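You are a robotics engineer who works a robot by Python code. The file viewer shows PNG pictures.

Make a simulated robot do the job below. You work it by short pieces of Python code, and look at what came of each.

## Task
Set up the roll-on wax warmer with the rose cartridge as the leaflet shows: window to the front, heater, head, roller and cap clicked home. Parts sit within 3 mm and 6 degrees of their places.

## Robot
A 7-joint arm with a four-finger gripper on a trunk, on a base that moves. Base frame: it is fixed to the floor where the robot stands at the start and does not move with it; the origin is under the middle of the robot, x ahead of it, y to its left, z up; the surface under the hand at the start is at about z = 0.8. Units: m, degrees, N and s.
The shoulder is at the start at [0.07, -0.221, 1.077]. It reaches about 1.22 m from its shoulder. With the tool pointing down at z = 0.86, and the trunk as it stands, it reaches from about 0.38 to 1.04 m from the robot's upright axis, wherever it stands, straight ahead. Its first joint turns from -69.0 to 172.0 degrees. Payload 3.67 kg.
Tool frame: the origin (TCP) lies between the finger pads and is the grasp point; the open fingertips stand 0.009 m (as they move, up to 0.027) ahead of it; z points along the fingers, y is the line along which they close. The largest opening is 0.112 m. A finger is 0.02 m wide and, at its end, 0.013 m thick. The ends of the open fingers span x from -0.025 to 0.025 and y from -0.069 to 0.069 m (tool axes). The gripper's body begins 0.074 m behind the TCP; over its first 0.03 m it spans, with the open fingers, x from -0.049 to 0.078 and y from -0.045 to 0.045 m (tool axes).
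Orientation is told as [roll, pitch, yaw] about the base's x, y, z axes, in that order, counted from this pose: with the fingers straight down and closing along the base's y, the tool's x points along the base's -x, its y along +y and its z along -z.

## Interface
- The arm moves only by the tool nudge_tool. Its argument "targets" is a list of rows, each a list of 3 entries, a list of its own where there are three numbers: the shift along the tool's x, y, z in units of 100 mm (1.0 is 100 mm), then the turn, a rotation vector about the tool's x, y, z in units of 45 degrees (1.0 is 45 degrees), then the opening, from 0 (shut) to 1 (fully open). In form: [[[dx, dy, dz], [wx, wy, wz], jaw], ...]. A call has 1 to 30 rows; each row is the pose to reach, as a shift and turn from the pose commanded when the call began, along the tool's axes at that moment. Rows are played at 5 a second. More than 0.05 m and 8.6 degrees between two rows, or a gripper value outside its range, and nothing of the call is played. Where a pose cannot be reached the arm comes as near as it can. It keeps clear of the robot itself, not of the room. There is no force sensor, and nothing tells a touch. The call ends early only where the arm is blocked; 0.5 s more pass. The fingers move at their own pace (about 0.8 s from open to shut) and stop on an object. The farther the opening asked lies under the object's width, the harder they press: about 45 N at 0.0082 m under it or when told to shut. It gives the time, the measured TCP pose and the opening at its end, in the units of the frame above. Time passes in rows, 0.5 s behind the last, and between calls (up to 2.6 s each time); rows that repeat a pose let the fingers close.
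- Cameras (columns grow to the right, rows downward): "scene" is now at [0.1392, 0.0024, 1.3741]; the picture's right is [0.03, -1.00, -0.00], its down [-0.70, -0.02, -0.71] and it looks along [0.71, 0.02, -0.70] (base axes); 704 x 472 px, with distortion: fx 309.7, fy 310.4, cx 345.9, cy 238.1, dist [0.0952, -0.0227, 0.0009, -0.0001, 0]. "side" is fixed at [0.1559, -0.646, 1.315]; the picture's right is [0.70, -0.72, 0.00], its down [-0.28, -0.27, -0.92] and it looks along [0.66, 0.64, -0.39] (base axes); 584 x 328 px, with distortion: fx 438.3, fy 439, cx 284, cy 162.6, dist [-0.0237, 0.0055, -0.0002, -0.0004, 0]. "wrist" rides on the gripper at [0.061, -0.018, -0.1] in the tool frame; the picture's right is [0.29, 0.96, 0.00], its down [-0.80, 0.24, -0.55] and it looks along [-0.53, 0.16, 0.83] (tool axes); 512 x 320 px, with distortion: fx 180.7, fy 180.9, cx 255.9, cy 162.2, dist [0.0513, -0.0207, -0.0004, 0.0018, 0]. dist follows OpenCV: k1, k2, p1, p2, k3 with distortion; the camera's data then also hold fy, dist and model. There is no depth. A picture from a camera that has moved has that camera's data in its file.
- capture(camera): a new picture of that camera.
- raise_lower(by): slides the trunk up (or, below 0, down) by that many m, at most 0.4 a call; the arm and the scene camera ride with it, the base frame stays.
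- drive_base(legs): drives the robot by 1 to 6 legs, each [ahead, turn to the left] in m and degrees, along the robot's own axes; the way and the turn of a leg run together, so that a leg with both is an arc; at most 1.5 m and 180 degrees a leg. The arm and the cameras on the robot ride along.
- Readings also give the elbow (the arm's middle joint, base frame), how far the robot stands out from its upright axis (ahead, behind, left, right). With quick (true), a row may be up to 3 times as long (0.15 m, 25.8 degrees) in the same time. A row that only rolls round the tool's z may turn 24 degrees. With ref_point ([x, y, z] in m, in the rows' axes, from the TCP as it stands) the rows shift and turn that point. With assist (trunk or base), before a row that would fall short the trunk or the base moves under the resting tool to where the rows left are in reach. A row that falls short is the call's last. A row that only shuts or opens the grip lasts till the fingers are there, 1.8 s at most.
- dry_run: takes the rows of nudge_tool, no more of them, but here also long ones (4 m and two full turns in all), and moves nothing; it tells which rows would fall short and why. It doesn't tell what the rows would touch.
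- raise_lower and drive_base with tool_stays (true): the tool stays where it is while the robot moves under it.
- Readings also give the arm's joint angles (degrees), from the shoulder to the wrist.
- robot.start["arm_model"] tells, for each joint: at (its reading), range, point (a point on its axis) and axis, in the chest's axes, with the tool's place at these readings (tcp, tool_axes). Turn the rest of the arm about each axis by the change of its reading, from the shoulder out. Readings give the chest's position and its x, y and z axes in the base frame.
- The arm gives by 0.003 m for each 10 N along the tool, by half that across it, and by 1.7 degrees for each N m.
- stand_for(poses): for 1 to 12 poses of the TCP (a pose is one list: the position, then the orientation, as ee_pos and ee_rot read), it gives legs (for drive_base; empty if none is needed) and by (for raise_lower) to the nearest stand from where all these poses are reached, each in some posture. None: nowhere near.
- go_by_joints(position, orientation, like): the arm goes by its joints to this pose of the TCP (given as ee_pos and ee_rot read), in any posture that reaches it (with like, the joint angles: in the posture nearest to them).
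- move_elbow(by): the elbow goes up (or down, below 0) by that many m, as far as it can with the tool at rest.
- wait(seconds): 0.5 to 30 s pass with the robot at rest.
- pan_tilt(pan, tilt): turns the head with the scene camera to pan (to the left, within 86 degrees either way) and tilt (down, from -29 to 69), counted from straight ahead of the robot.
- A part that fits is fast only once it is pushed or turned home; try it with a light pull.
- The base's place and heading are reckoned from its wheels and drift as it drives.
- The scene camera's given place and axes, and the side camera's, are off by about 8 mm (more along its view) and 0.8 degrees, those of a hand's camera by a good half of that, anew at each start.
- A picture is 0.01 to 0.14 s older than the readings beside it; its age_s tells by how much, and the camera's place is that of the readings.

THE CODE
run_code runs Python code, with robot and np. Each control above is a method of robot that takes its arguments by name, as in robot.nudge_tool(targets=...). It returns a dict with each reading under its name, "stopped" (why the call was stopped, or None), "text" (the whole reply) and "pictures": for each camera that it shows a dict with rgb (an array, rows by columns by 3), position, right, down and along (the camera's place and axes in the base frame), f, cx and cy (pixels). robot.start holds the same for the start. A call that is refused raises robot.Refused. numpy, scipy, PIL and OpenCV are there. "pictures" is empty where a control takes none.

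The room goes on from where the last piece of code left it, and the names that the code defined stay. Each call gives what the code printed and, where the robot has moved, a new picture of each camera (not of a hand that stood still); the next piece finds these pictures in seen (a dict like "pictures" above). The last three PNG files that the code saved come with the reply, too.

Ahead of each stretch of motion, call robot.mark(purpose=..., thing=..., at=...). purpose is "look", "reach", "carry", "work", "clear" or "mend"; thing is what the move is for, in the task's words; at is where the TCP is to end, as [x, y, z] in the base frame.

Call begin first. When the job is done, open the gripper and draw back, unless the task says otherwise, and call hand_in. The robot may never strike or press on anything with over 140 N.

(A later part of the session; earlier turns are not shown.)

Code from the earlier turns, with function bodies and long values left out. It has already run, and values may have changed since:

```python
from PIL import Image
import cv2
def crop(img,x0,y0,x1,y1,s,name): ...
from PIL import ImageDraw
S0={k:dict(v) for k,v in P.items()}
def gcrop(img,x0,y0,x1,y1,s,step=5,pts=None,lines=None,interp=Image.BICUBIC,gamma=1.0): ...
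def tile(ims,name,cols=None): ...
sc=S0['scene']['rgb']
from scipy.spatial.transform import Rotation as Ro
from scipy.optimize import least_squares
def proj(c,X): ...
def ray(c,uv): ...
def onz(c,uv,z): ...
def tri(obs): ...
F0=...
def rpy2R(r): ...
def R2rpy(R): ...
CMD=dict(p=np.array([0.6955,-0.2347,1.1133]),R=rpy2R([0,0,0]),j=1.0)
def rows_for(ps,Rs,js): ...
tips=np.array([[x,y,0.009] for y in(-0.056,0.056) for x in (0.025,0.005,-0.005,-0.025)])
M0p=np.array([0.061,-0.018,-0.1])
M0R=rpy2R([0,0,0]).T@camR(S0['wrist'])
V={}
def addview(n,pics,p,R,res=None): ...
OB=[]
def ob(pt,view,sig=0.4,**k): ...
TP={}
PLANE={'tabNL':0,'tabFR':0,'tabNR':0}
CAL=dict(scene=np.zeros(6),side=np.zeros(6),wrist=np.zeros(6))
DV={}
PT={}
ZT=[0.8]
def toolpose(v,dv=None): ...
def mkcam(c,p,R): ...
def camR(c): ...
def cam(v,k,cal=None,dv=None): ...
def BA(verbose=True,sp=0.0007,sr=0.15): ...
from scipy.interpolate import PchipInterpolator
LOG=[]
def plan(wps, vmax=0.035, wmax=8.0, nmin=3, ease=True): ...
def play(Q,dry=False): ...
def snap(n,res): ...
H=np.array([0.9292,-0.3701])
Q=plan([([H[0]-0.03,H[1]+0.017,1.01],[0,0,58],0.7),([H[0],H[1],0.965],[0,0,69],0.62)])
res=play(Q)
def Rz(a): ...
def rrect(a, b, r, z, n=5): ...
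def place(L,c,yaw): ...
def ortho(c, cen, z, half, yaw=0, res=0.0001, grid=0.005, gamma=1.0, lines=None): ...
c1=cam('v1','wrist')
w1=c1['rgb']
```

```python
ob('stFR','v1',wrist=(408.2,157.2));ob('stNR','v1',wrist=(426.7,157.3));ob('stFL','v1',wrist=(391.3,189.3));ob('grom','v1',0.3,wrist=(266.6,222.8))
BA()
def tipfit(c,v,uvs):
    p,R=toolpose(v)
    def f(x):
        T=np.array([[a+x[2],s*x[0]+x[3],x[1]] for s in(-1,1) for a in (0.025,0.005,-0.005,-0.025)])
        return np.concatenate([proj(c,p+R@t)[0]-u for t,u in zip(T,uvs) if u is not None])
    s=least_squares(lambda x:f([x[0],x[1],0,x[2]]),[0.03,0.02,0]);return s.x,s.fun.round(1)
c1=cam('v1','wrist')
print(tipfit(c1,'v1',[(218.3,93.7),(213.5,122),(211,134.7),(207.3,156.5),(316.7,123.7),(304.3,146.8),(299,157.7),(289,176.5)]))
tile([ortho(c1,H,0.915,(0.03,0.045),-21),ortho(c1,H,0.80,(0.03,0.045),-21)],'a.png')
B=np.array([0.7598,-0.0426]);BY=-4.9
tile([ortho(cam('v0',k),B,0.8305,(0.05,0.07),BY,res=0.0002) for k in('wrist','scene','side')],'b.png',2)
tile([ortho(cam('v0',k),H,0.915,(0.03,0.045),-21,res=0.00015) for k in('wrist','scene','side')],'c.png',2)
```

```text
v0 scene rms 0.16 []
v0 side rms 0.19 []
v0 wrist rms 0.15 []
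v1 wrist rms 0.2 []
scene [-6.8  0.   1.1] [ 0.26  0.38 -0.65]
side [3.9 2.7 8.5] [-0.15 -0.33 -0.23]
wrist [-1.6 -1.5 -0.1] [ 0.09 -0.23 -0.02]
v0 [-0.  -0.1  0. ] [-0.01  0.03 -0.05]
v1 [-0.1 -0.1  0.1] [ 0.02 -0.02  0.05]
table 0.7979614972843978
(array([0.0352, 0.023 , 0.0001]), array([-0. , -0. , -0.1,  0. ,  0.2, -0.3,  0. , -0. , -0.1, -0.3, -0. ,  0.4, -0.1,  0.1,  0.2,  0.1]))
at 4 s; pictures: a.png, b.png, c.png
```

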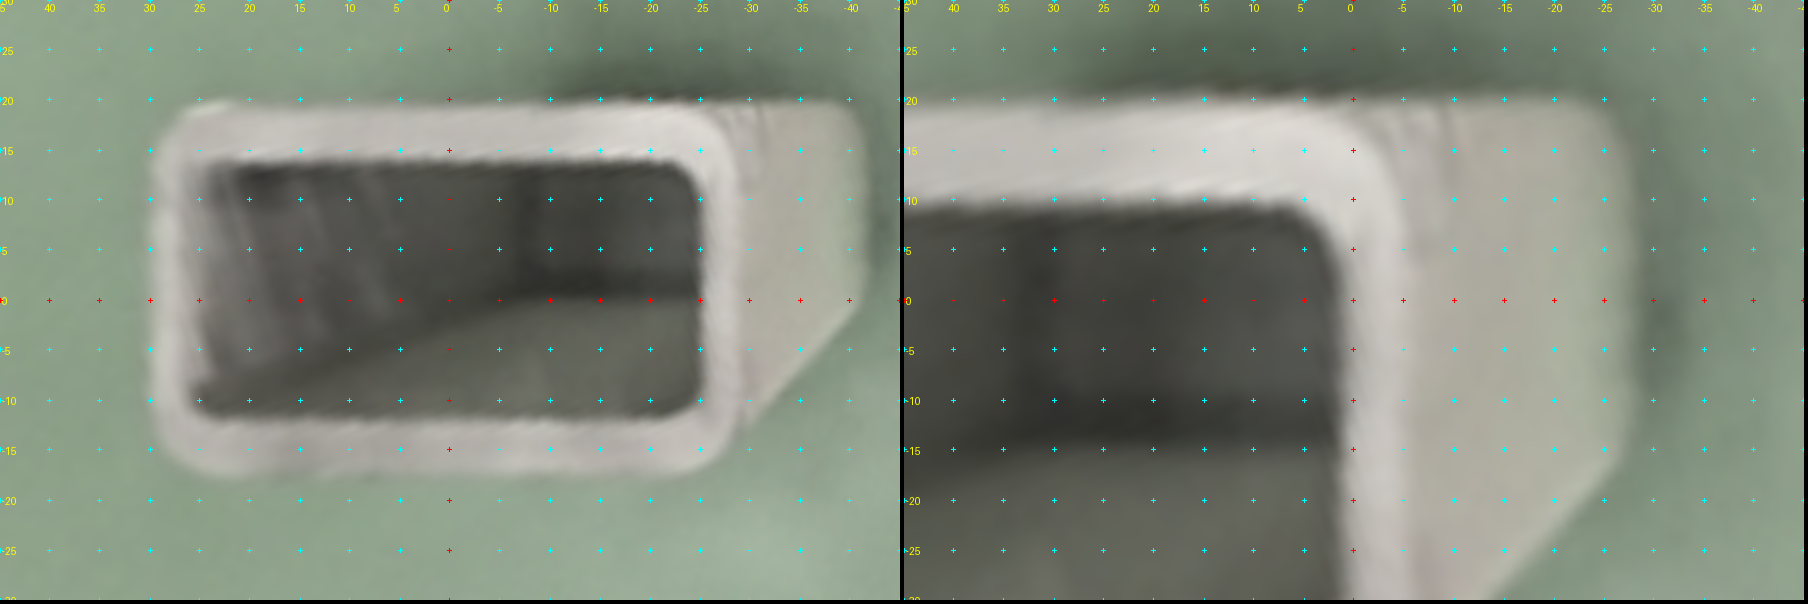

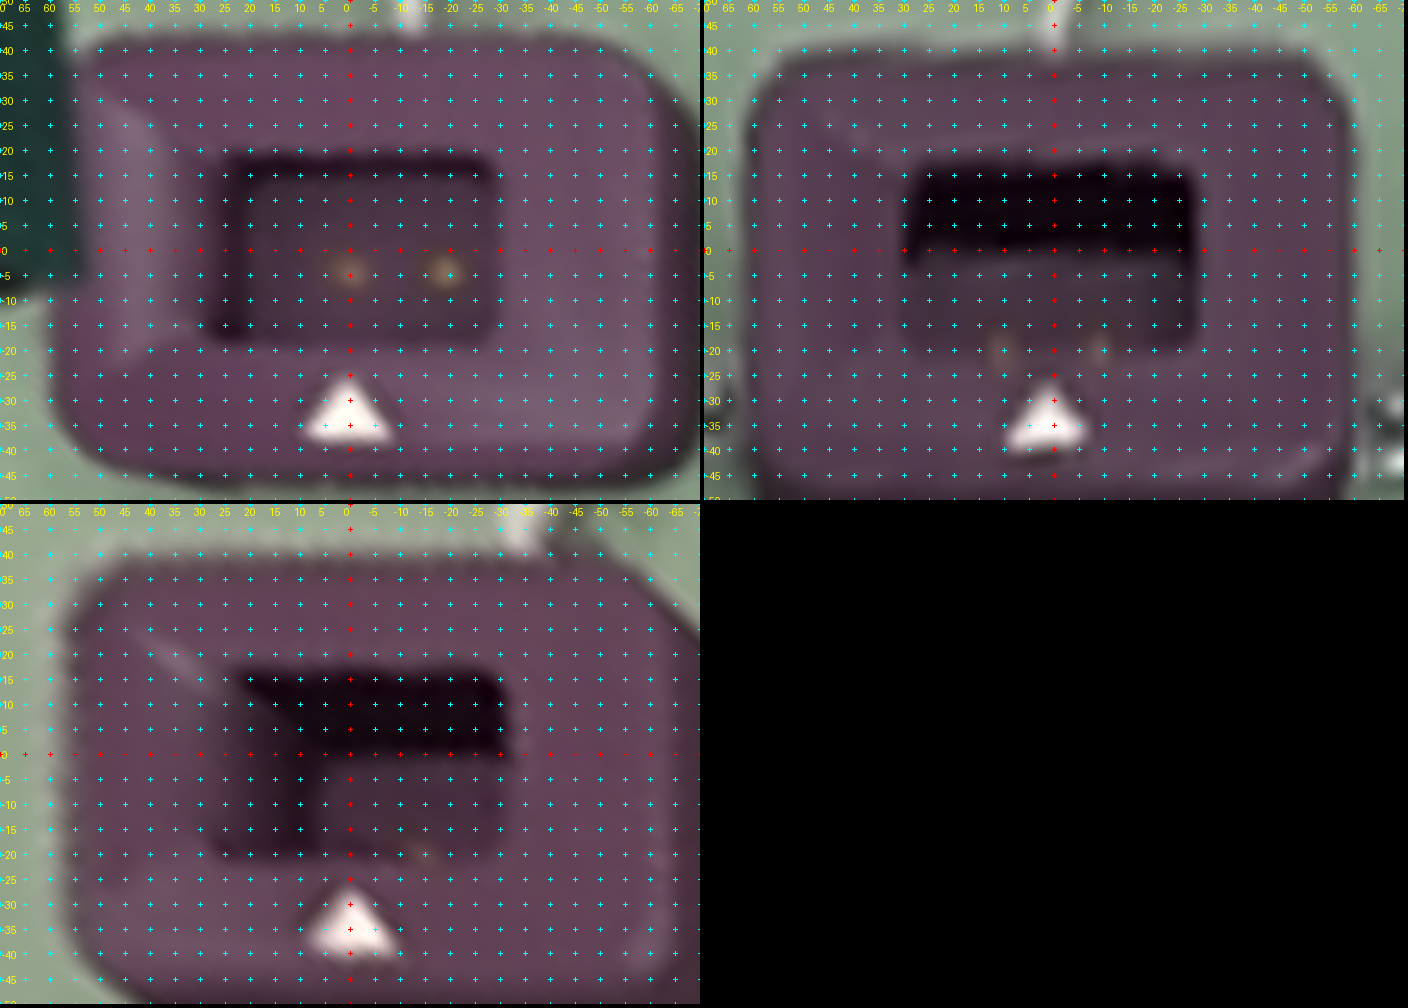

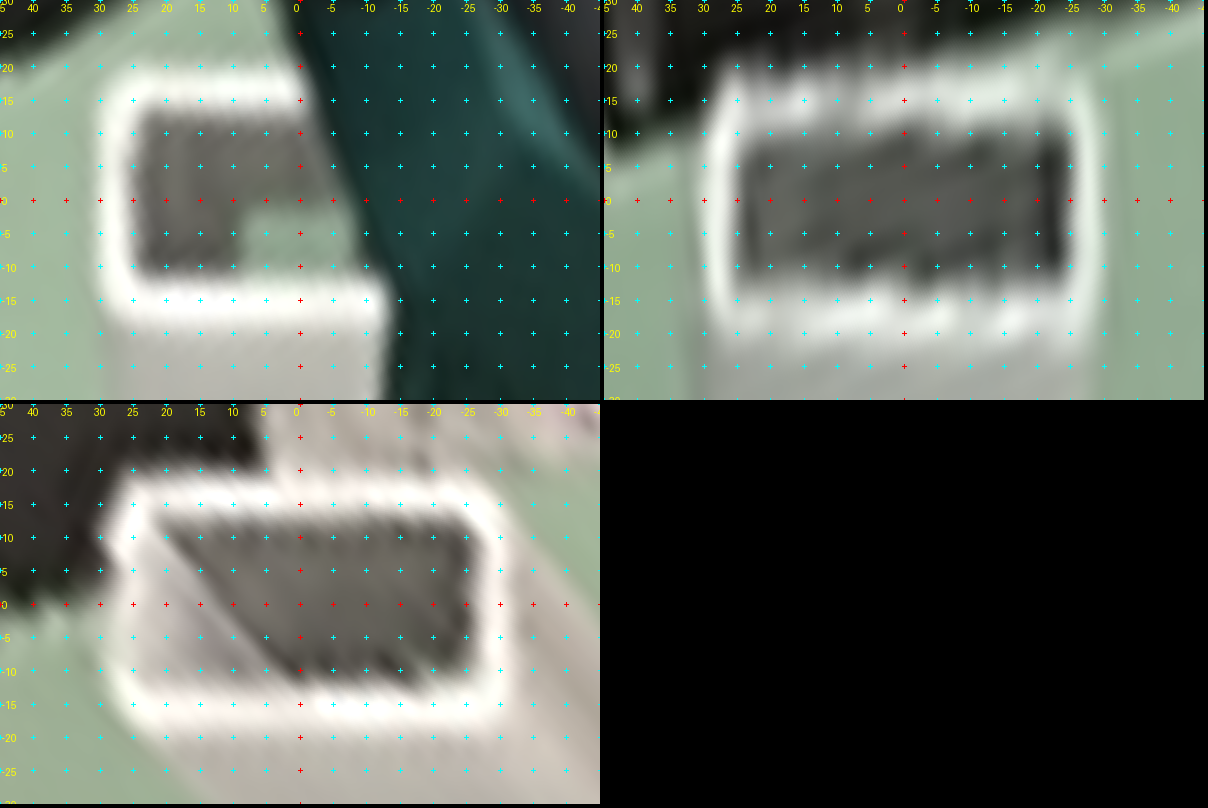

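```python
Hg=H+(Rz(-21)@[0.001,0.0012,0])[:2]
robot.mark(purpose='reach',thing='heater',at=[Hg[0],Hg[1],0.905])
Q=plan([([Hg[0],Hg[1],0.905],[0,0,69],0.47)],vmax=0.02)
Q=np.vstack([Q,Q[-1],np.r_[Q[-1,:6],0.0]])
res=play(Q);snap('v2',res)
c=cam('v2','wrist');tile([gcrop(c['rgb'],170,50,350,240,5)],'a.png')
```

```text
n 6 stopped None cmd [ 0.9306 -0.3693  0.905 ] [ 0.  0. 69.] got [0.9302, -0.3693, 0.9051] [0.1, 0.1, 69.1] d(mm) [-0.4  0.   0.1] w 0.038 chest [-0.0007, -0.0002, 1.0778]
tcp from wrist cam [ 0.93   -0.3682  0.9043] [ 0.0545  0.0758 68.9509] scene at [0.1395 0.0021 1.374 ]
at 6 s; pictures: scene, wrist, side, a.png
```

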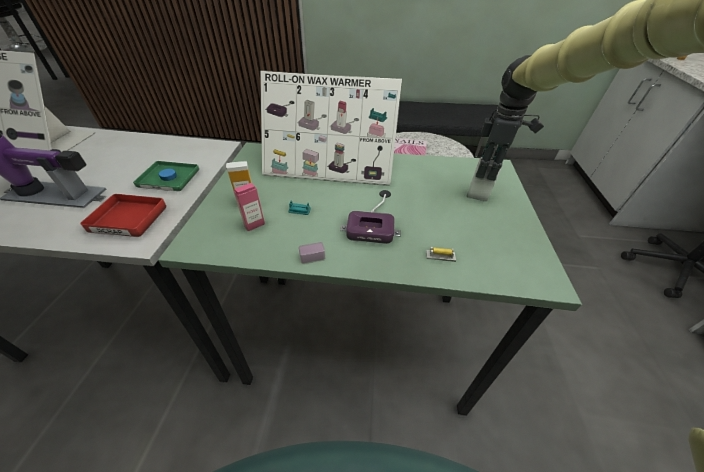

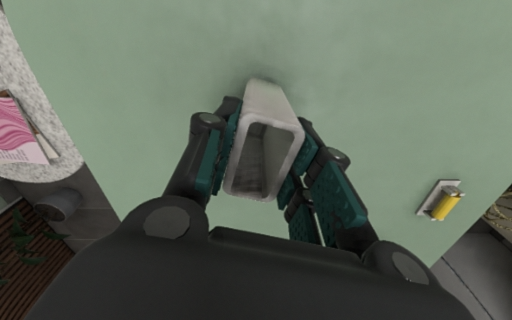

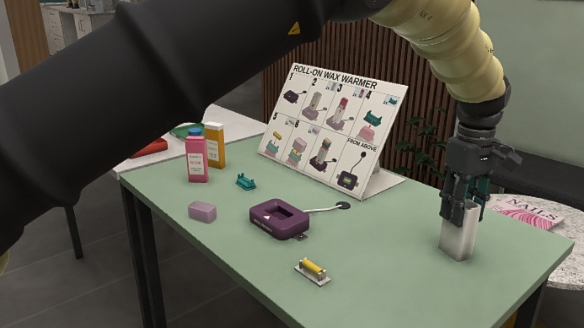

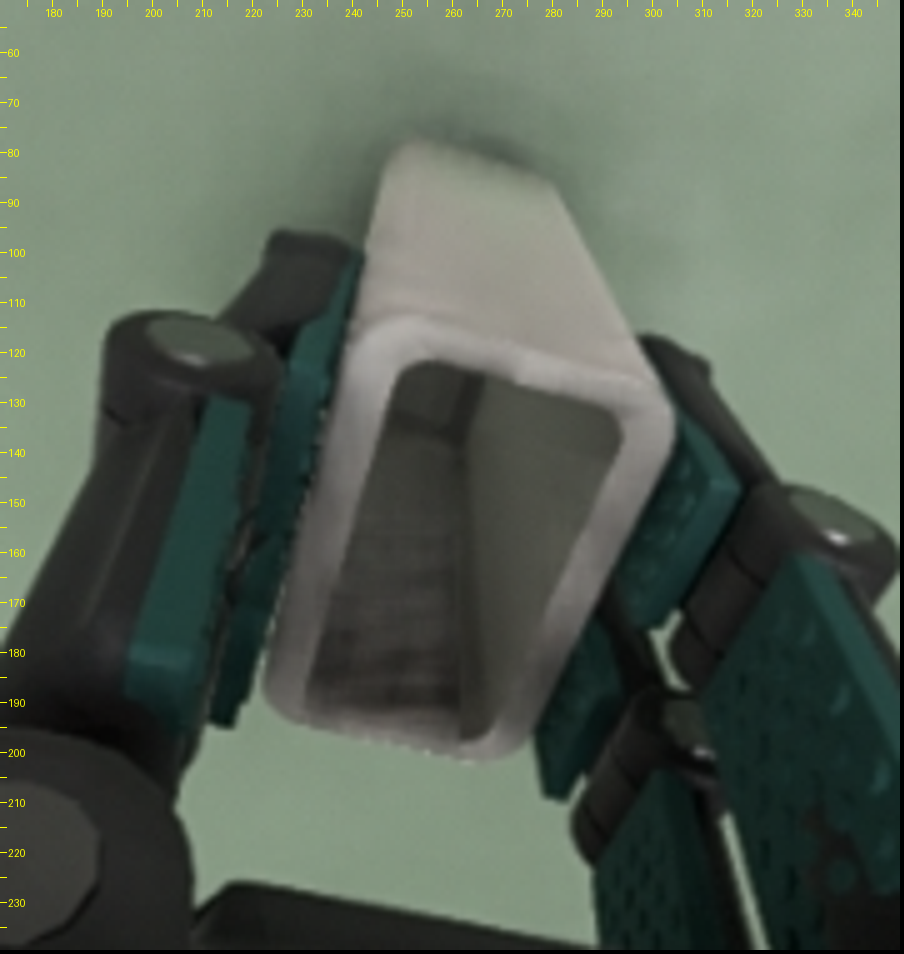

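```python
robot.mark(purpose='carry',thing='heater',at=[B[0],B[1],0.948])
Q=plan([([Hg[0]-0.003,Hg[1]+0.004,0.94],[0,0,66],0),([0.86,-0.24,0.975],[0,0,-5],0),([B[0]+0.004,B[1]-0.01,0.967],[0,0,-86],0),([B[0],B[1],0.948],[0,0,-94.9],0)])
res=play(Q);snap('v3',res)
c=cam('v3','wrist');tile([gcrop(c['rgb'],170,20,370,240,5)],'a.png')
tile([gcrop(V['v3']['pics']['scene']['rgb'],335,150,410,250,9),gcrop(V['v3']['pics']['side']['rgb'],240,130,320,248,8)],'b.png')
```

```text
n 26 stopped None cmd [ 0.7598 -0.0426  0.948 ] [  0.    0.  -94.9] got [0.758, -0.0428, 0.9478] [0.2, -0.2, -94.7] d(mm) [-1.8 -0.2 -0.2] w 0.0001 chest [-0.0009, 0.0002, 1.0779]
tcp from wrist cam [ 0.7602 -0.0409  0.9476] [  0.0822  -0.1447 -94.8933] scene at [0.1393 0.0026 1.3741]
at 12 s; pictures: scene, wrist, side, a.png, b.png
```

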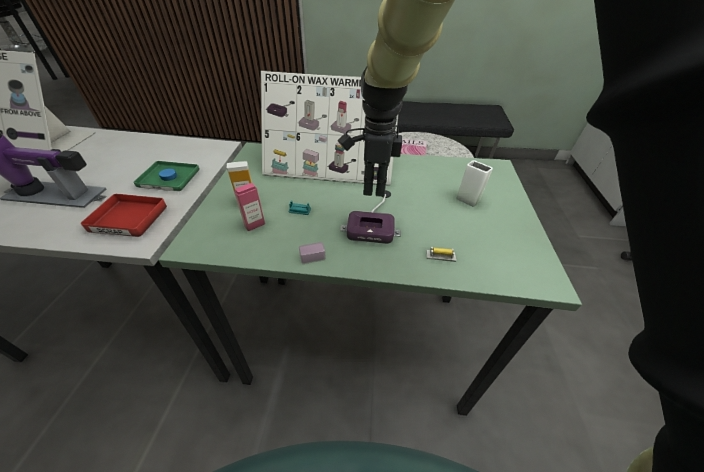

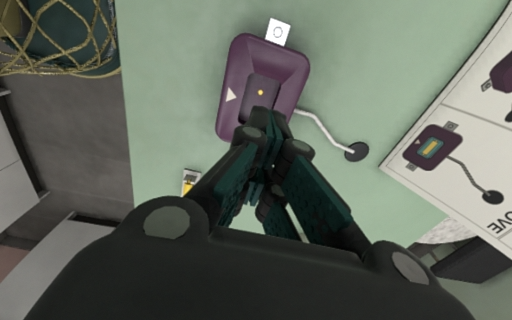

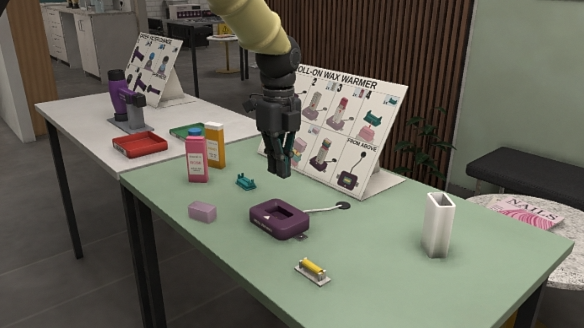

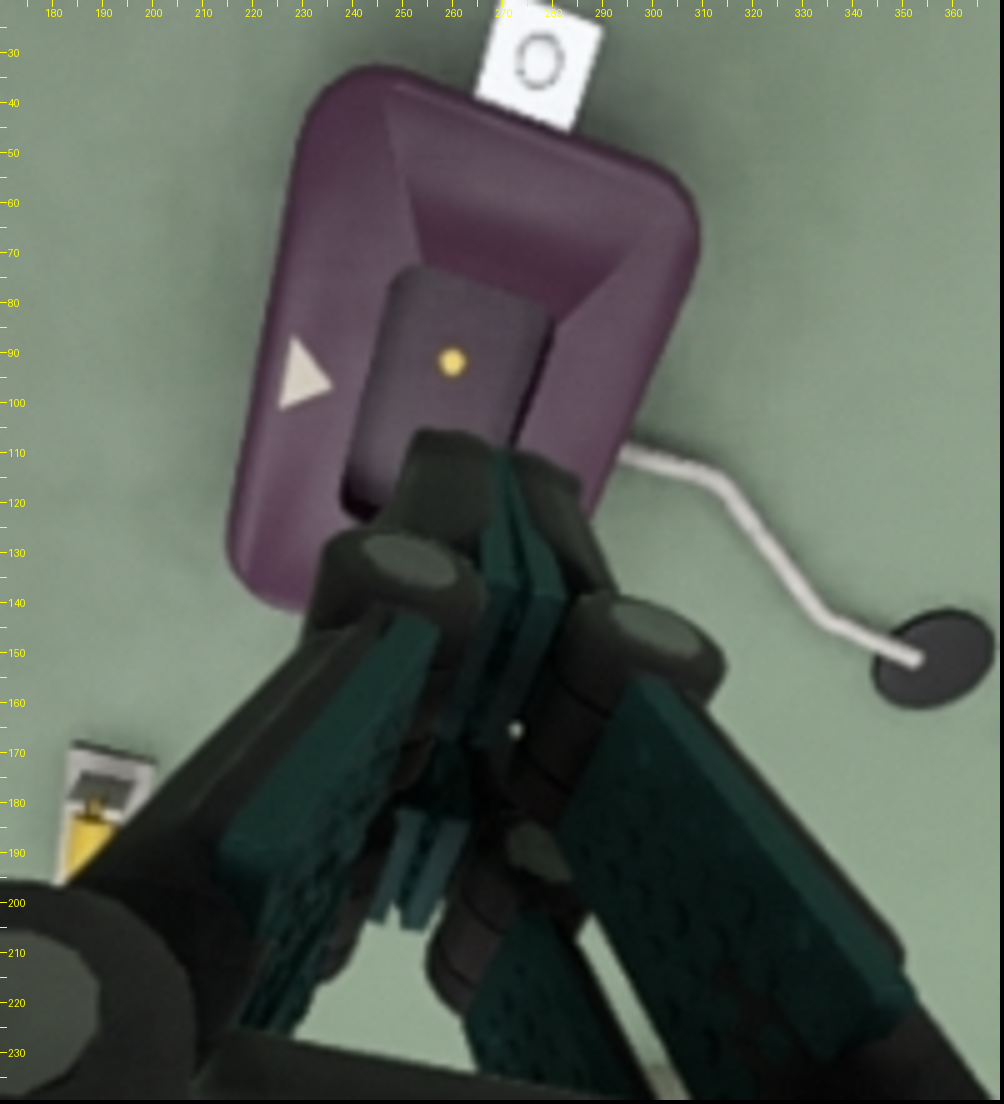

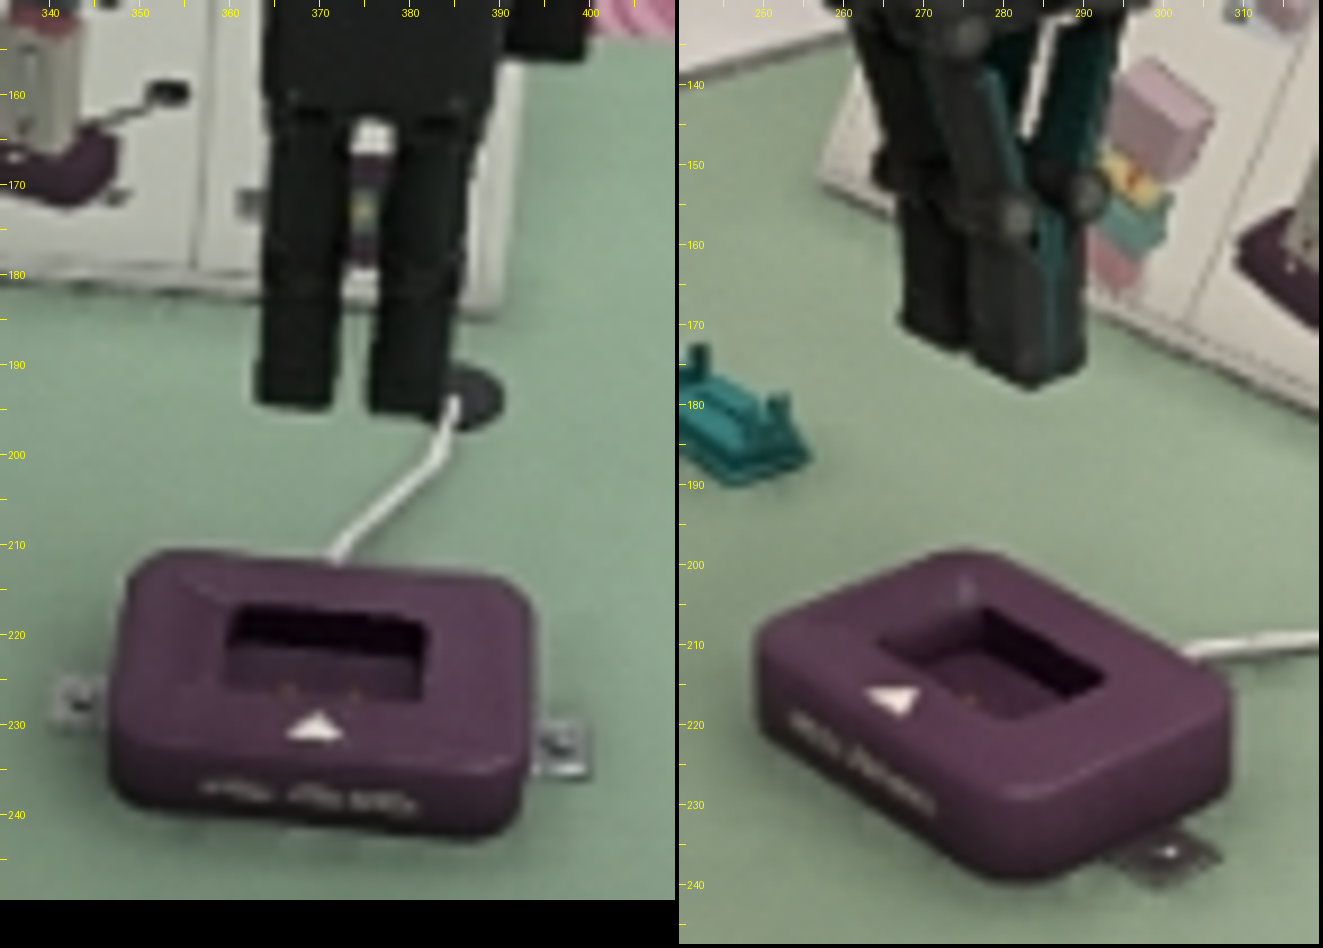

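```python
for l in LOG: print(l[2]['t'],l[2]['width'],l[2]['joint angles'])
print(LOG[1][2]['text'])
c=cam('v2','wrist');p,R=toolpose('v2')
L=[]
for s in(-1,1):
    for xa,xb in((0.025,0.005),(-0.005,-0.025)):
        L.append(proj(c,np.array([[xa,s*0.019,0.0265],[xb,s*0.019,0.0265],[xb,s*0.019,-0.012],[xa,s*0.019,-0.012],[xa,s*0.019,0.0265]])@R.T+p))
tile([gcrop(c['rgb'],200,70,330,220,6,gamma=.7,lines=L),ortho(c,Hg,0.913,(0.035,0.045),-21,gamma=.7)],'a.png')
tile([gcrop(V['v2']['pics']['scene']['rgb'],455,130,520,205,10,gamma=.7),gcrop(V['v2']['pics']['side']['rgb'],428,160,500,268,8,gamma=.7)],'b.png')
tile([gcrop(V['v3']['pics']['scene']['rgb'],450,150,505,215,12),gcrop(V['v3']['pics']['side']['rgb'],412,182,468,268,10)],'c.png')
```

```text
3.6 0.0699 [128.2, 20.2, 14.7, 66.0, -26.2, -65.8, -64.2]
6.3 0.038 [124.8, 20.1, 14.2, 67.1, -26.6, -61.4, -63.8]
12.1 0.0001 [145.1, -13.1, 7.7, 97.0, 8.3, -46.8, 102.9]
t: 6.3
ee_pos: [0.9302, -0.3693, 0.9051]
ee_rot: [0.1, 0.1, 69.1]
width: 0.038
joint angles: [124.8, 20.1, 14.2, 67.1, -26.6, -61.4, -63.8]
elbow: [0.4926, -0.3917, 1.3259]
joints allow a turn about the tool's z of: [280.0, -120.0]
trunk travel left (down, up): [-0.525, 0.315]
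robot x, y, heading: [0.0025, 0.0021, -0.1]
stands out: [0.985, 0.28, 0.3, 0.474]
chest position: [-0.0007, -0.0002, 1.0778]
chest axes: [[1.0, 0.0, -0.0004], [0.0, 1.0, 0.0005], [0.0004, -0.0005, 1.0]]
head pan, tilt: [1.8, 44.6]
at 12 s; pictures: a.png, b.png, c.png
```

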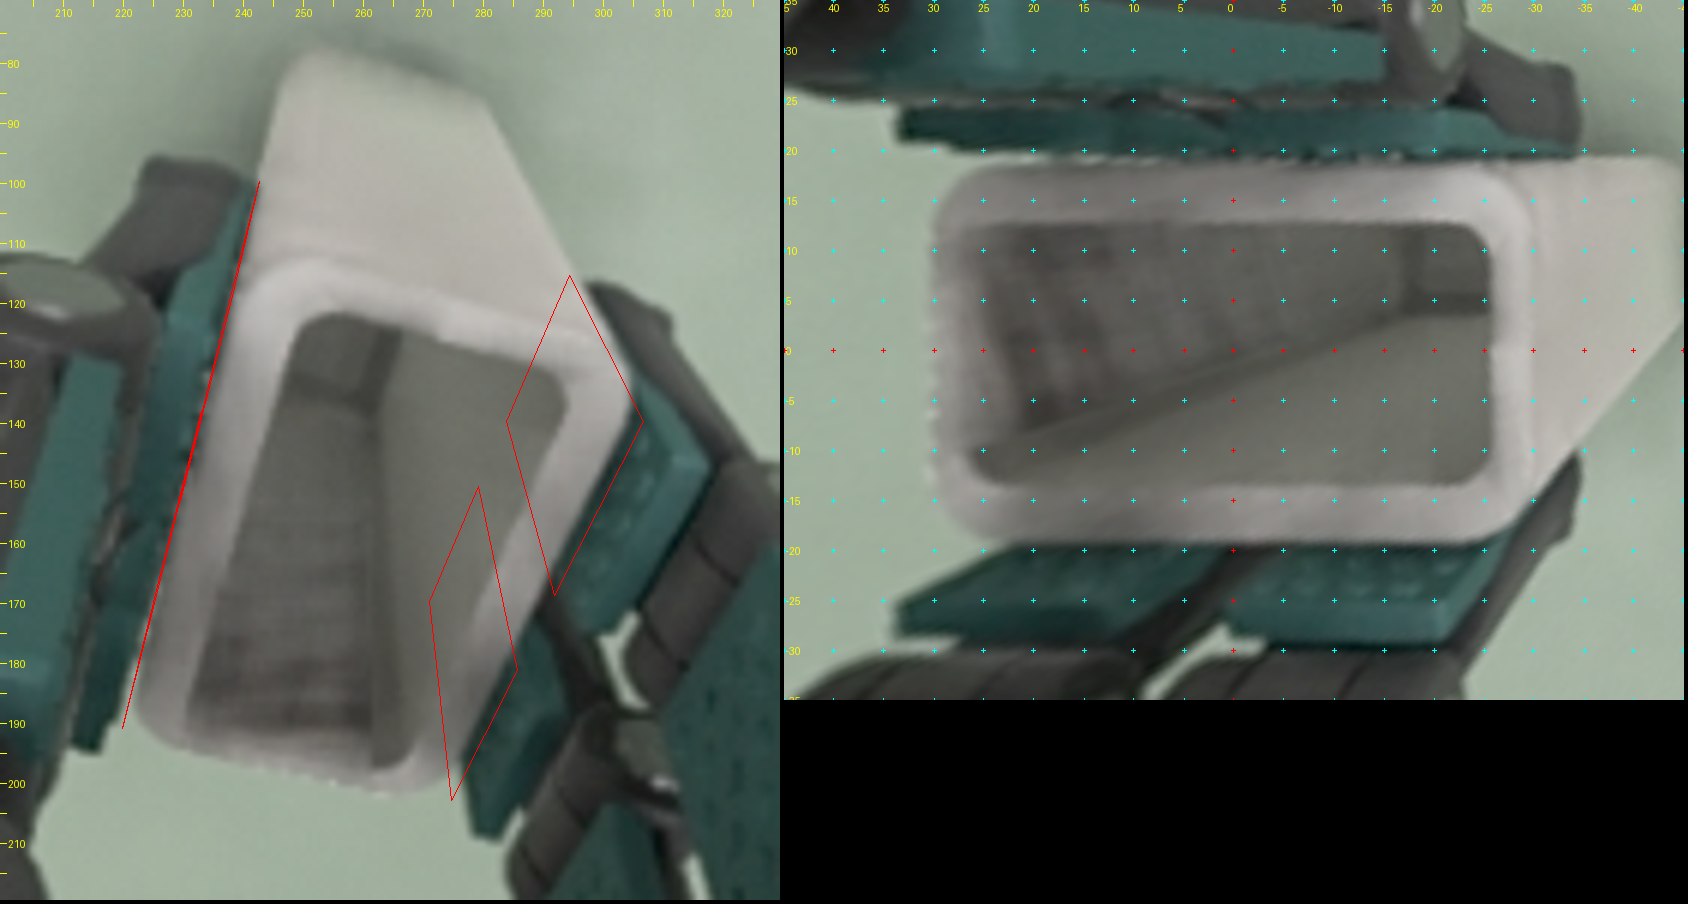

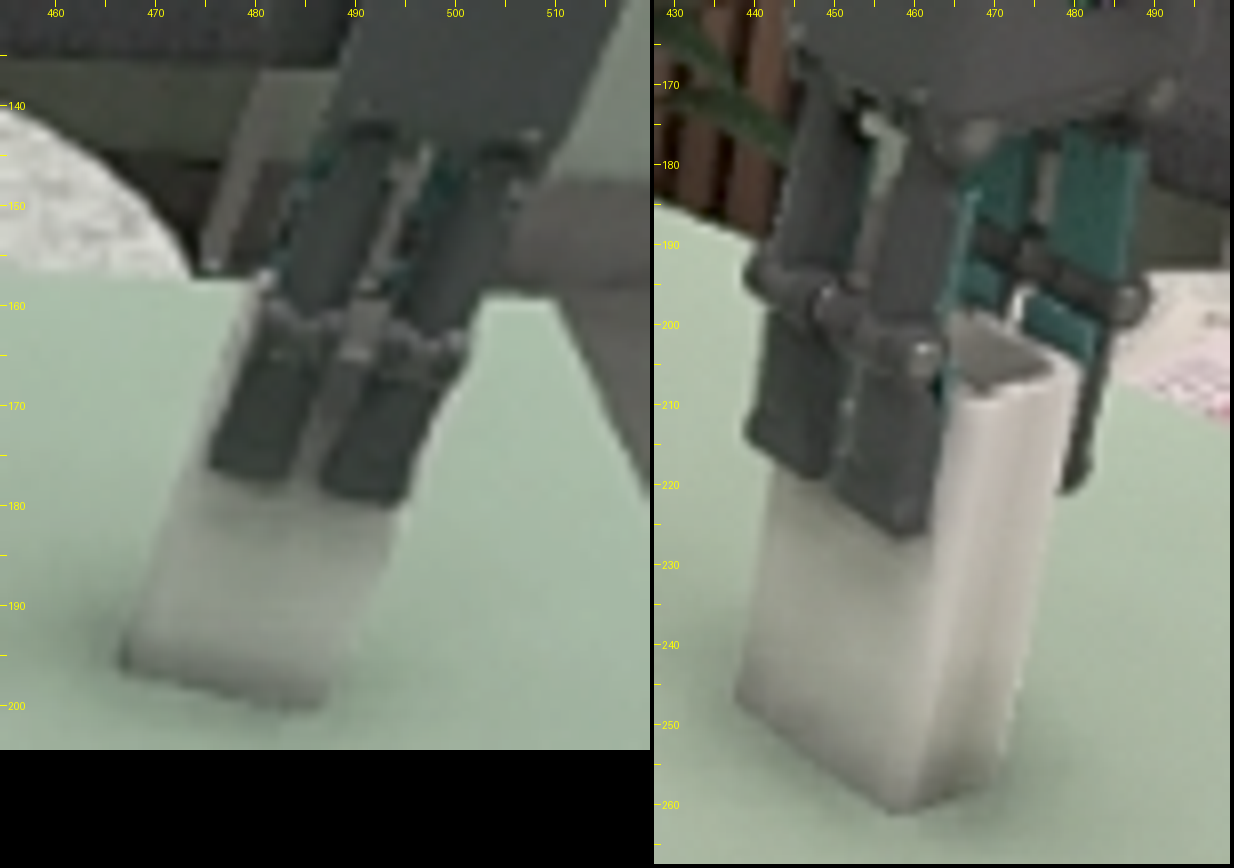

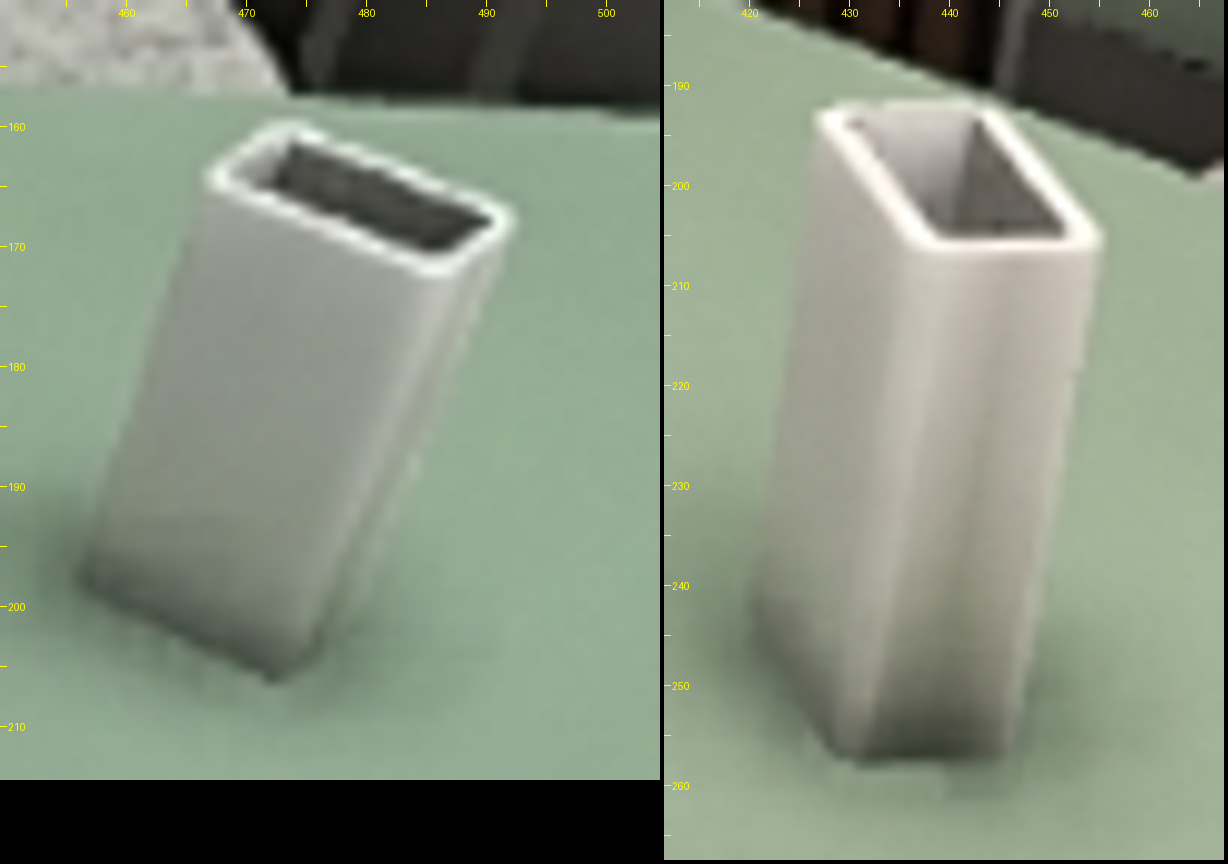

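```python
c3=cam('v3','wrist');w3=c3['rgb']
nm=['triA','triL','triR','pinL','grom','lfBR','stFL','stNL']
print(dict(zip(nm,proj(c3,[PT[n] for n in nm]).round(1).tolist())))
tile([gcrop(w3,218,80,270,108,14),gcrop(w3,338,135,395,180,12),gcrop(w3,176,160,208,195,14),gcrop(w3,260,12,295,50,14)],'a.png',2)
c2=cam('v2','wrist')
tile([gcrop(c2['rgb'],410,172,472,228,10,pts=proj(c2,[PT[n] for n in('stNL','stNR','stFL','stFR')])),gcrop(sc,336,220,352,236,20)],'b.png')
s3=cam('v3','scene');d3=cam('v3','side')
C=[tri([(s3,np.array(a)),(d3,np.array(b))]) for a,b in(((472.7,159.2),(444,191.2)),((466,164.5),(426,192.3)),((486,173),(436,206.7)),((493.3,167.7),(456,206)))]
for x in C: print(x)
H2=np.mean([x[0] for x in C],0);e=(C[0][0]+C[1][0]-C[2][0]-C[3][0]);HY=np.degrees(np.arctan2(e[1],e[0]))-90;print(H2,HY)
tile([ortho(c,H2,0.913,(0.03,0.045),HY,res=0.00015) for c in(s3,d3)],'c.png')
```

```text
{'triA': [237.7, 96.8], 'triL': [229.1, 85.9], 'triR': [225.5, 101.2], 'pinL': [260.7, 91.9], 'grom': [356.9, 151.6], 'lfBR': [380.2, 166.8], 'stFL': [200.9, 172.8], 'stNL': [184.9, 168.4]}
(array([ 0.9423, -0.3261,  0.9151]), array([ 0.0167, -0.1994, -0.0574,  0.1376]))
(array([ 0.9148, -0.3018,  0.9141]), array([ 0.0076, -0.0907, -0.027 ,  0.063 ]))
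(array([ 0.8738, -0.3439,  0.9141]), array([ 0.0076, -0.0936, -0.0278,  0.0627]))
(array([ 0.9007, -0.3701,  0.9147]), array([ 0.0285, -0.3504, -0.1001,  0.2326]))
[ 0.9079 -0.3355  0.9145] -43.83053215383313
at 12 s; pictures: a.png, b.png, c.png
```

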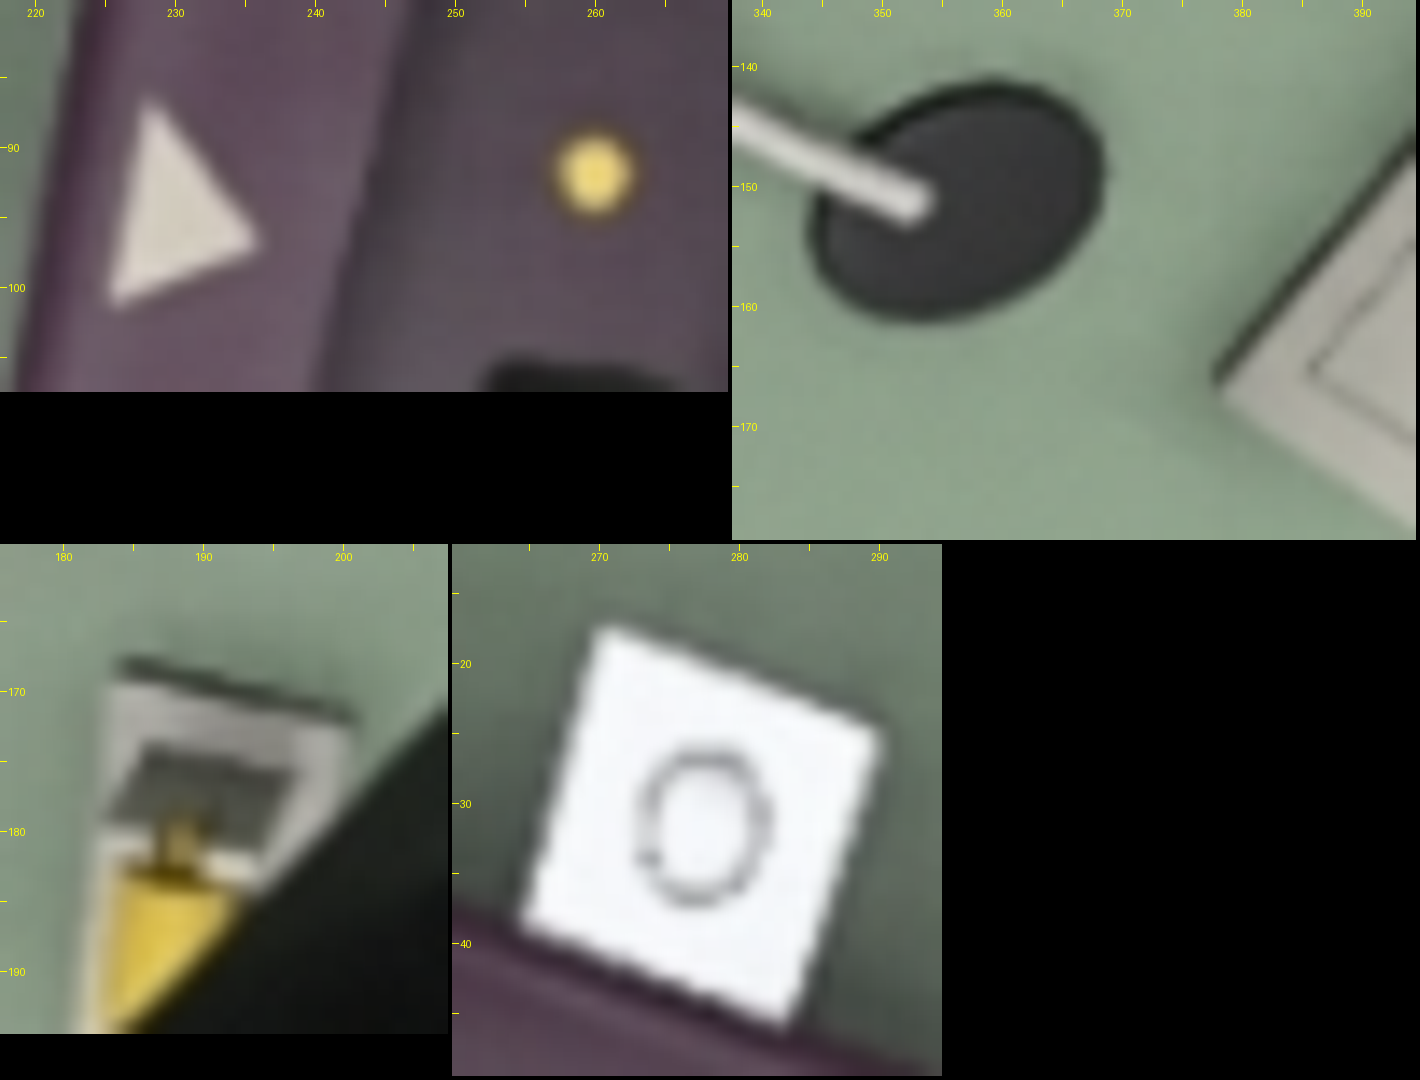

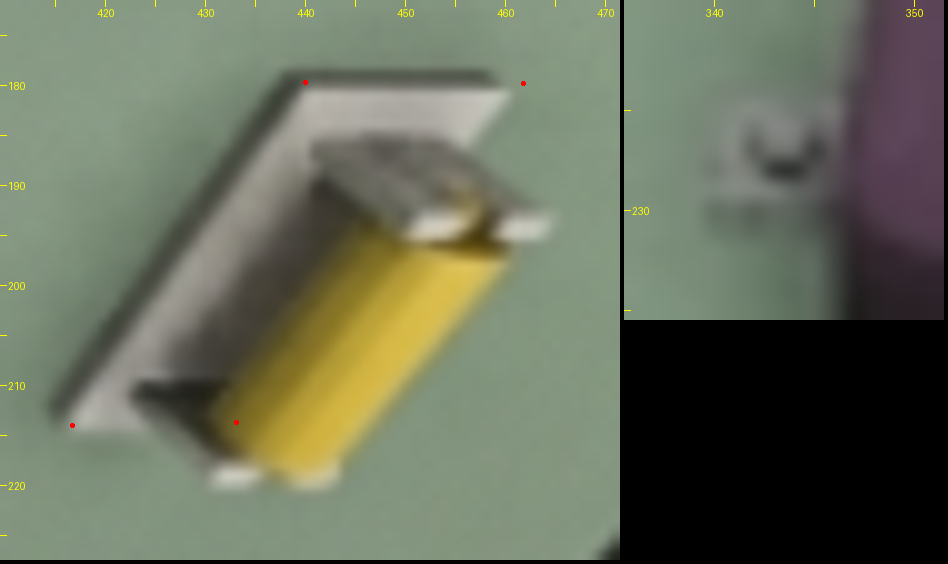

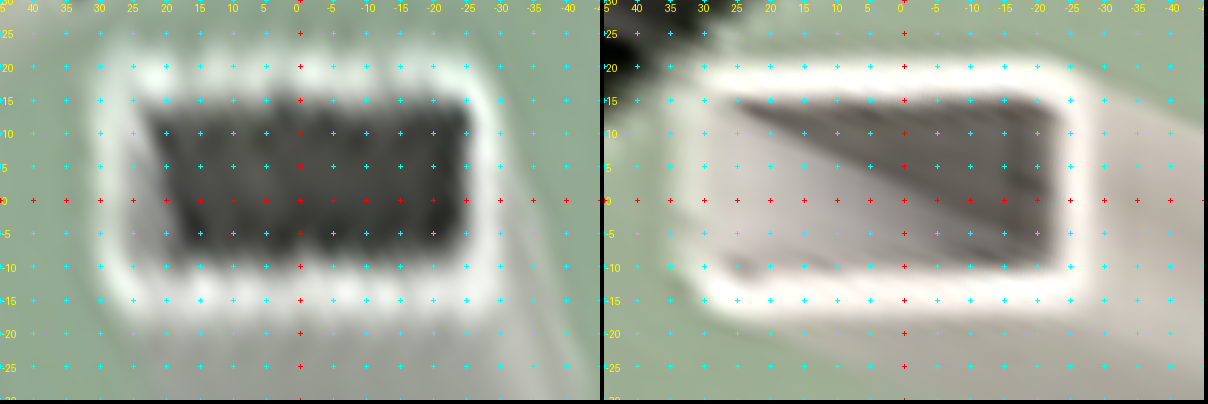

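```python
for n,uv,s in(('triL',(228,86),.4),('triA',(236.4,96.9),.4),('triR',(225.3,101.7),.4),('pinL',(259.9,91.9),.2),('grom',(356.2,151.6),.3),('lfBR',(378,167),.8),('stNL',(183.3,169),.5),('stFL',(200.8,173),.5),('screwL',(277.2,31.7),.3)): ob(n,'v3',s,wrist=uv)
ob('screwL','v0',scene=(343.5,226.8))
for n,uv in(('stFR',(439.7,180.3)),('stNR',(461,180.3)),('stFL',(416,214.5))): ob(n,'v2',.5,wrist=uv)
BA()
for n in PT: print(n,PT[n])
c3=cam('v3','wrist')
tile([ortho(c3,B,0.8295,(0.045,0.065),BY,res=0.00012)],'a.png')
s3=cam('v3','scene');d3=cam('v3','side')
C=[tri([(s3,np.array(a)),(d3,np.array(b))]) for a,b in(((472.7,159.2),(444,191.2)),((466,164.5),(426,192.3)),((486,173),(436,206.7)),((493.3,167.7),(456,206)))]
H2=np.mean([x[0] for x in C],0);print(H2)
H2=H2[:2]+0.0005;HY=-43.8
robot.mark(purpose='mend',thing='heater',at=[H2[0],H2[1],0.96])
Q=plan([([B[0]+0.01,B[1]-0.02,0.962],[0,0,-85],0.1),([H2[0]-0.012,H2[1]+0.025,0.975],[0,0,HY+78],0.6),([H2[0],H2[1],0.96],[0,0,HY+90],0.6)])
res=play(Q);snap('v4',res)
c=cam('v4','wrist');tile([ortho(c,H2,0.913,(0.03,0.045),HY)],'b.png')
```

```text
v0 scene rms 0.17 [('stFL', [-0.8, -0.3])]
v0 side rms 0.2 []
v0 wrist rms 0.17 []
v1 wrist rms 0.2 []
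v3 wrist rms 0.17 []
v2 wrist rms 0.08 []
scene [-6.7 -0.6  1. ] [ 0.2   0.39 -0.66]
side [4.6 2.3 9. ] [-0.18 -0.39 -0.19]
wrist [-1.8 -1.7 -0.1] [ 0.15 -0.14 -0.02]
v0 [-0.  -0.1 -0. ] [-0.05  0.03 -0.05]
v1 [-0.1  0.1  0.1] [ 0.04 -0.02  0.02]
v2 [-0.2 -0.2  0. ] [-0.02  0.02  0.06]
v3 [0.1 0.1 0. ] [ 0.02 -0.04  0.  ]
table 0.7984035283436379
grom [ 0.9281 -0.0914  0.7996]
labBL [0.744  0.2811 0.8232]
labBR [0.7678 0.2499 0.8242]
labTL [0.7435 0.2808 0.8837]
labTR [0.7695 0.2512 0.8839]
lfBL [1.0114 0.309  0.8014]
lfBR [ 0.9754 -0.11    0.8019]
lfTL [1.1577 0.2951 1.0623]
lfTR [ 1.1231 -0.1221  1.0632]
pinL [ 0.7605 -0.032   0.8117]
pinR [ 0.7588 -0.0522  0.8119]
screwR [ 0.7531 -0.1148  0.8026]
stFL [ 0.6912 -0.181   0.8035]
stFR [ 0.6861 -0.2497  0.8024]
stNL [ 0.6638 -0.1787  0.8029]
stNR [ 0.6582 -0.2483  0.8034]
tabFR [ 1.1455 -0.537   0.7984]
tabNL [0.6332 0.4675 0.7985]
tabNR [ 0.5515 -0.4853  0.7984]
triA [ 0.734  -0.0391  0.8299]
triL [ 0.7229 -0.0295  0.8296]
triR [ 0.7215 -0.0472  0.8292]
screwL [0.766  0.0299 0.8029]
[ 0.9071 -0.3353  0.9146]
n 20 stopped None cmd [ 0.9076 -0.3348  0.96  ] [ 0.   0.  46.2] got [0.9065, -0.3341, 0.9594] [0.1, 0.0, 46.2] d(mm) [-1.1  0.7 -0.6] w 0.0669 chest [0.0011, -0.0017, 1.0772]
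tcp from wrist cam [ 0.9084 -0.3344  0.9596] [-0.022  -0.1054 46.1176] scene at [0.1394 0.0018 1.3747]
at 17 s; pictures: scene, wrist, side, a.png, b.png
```

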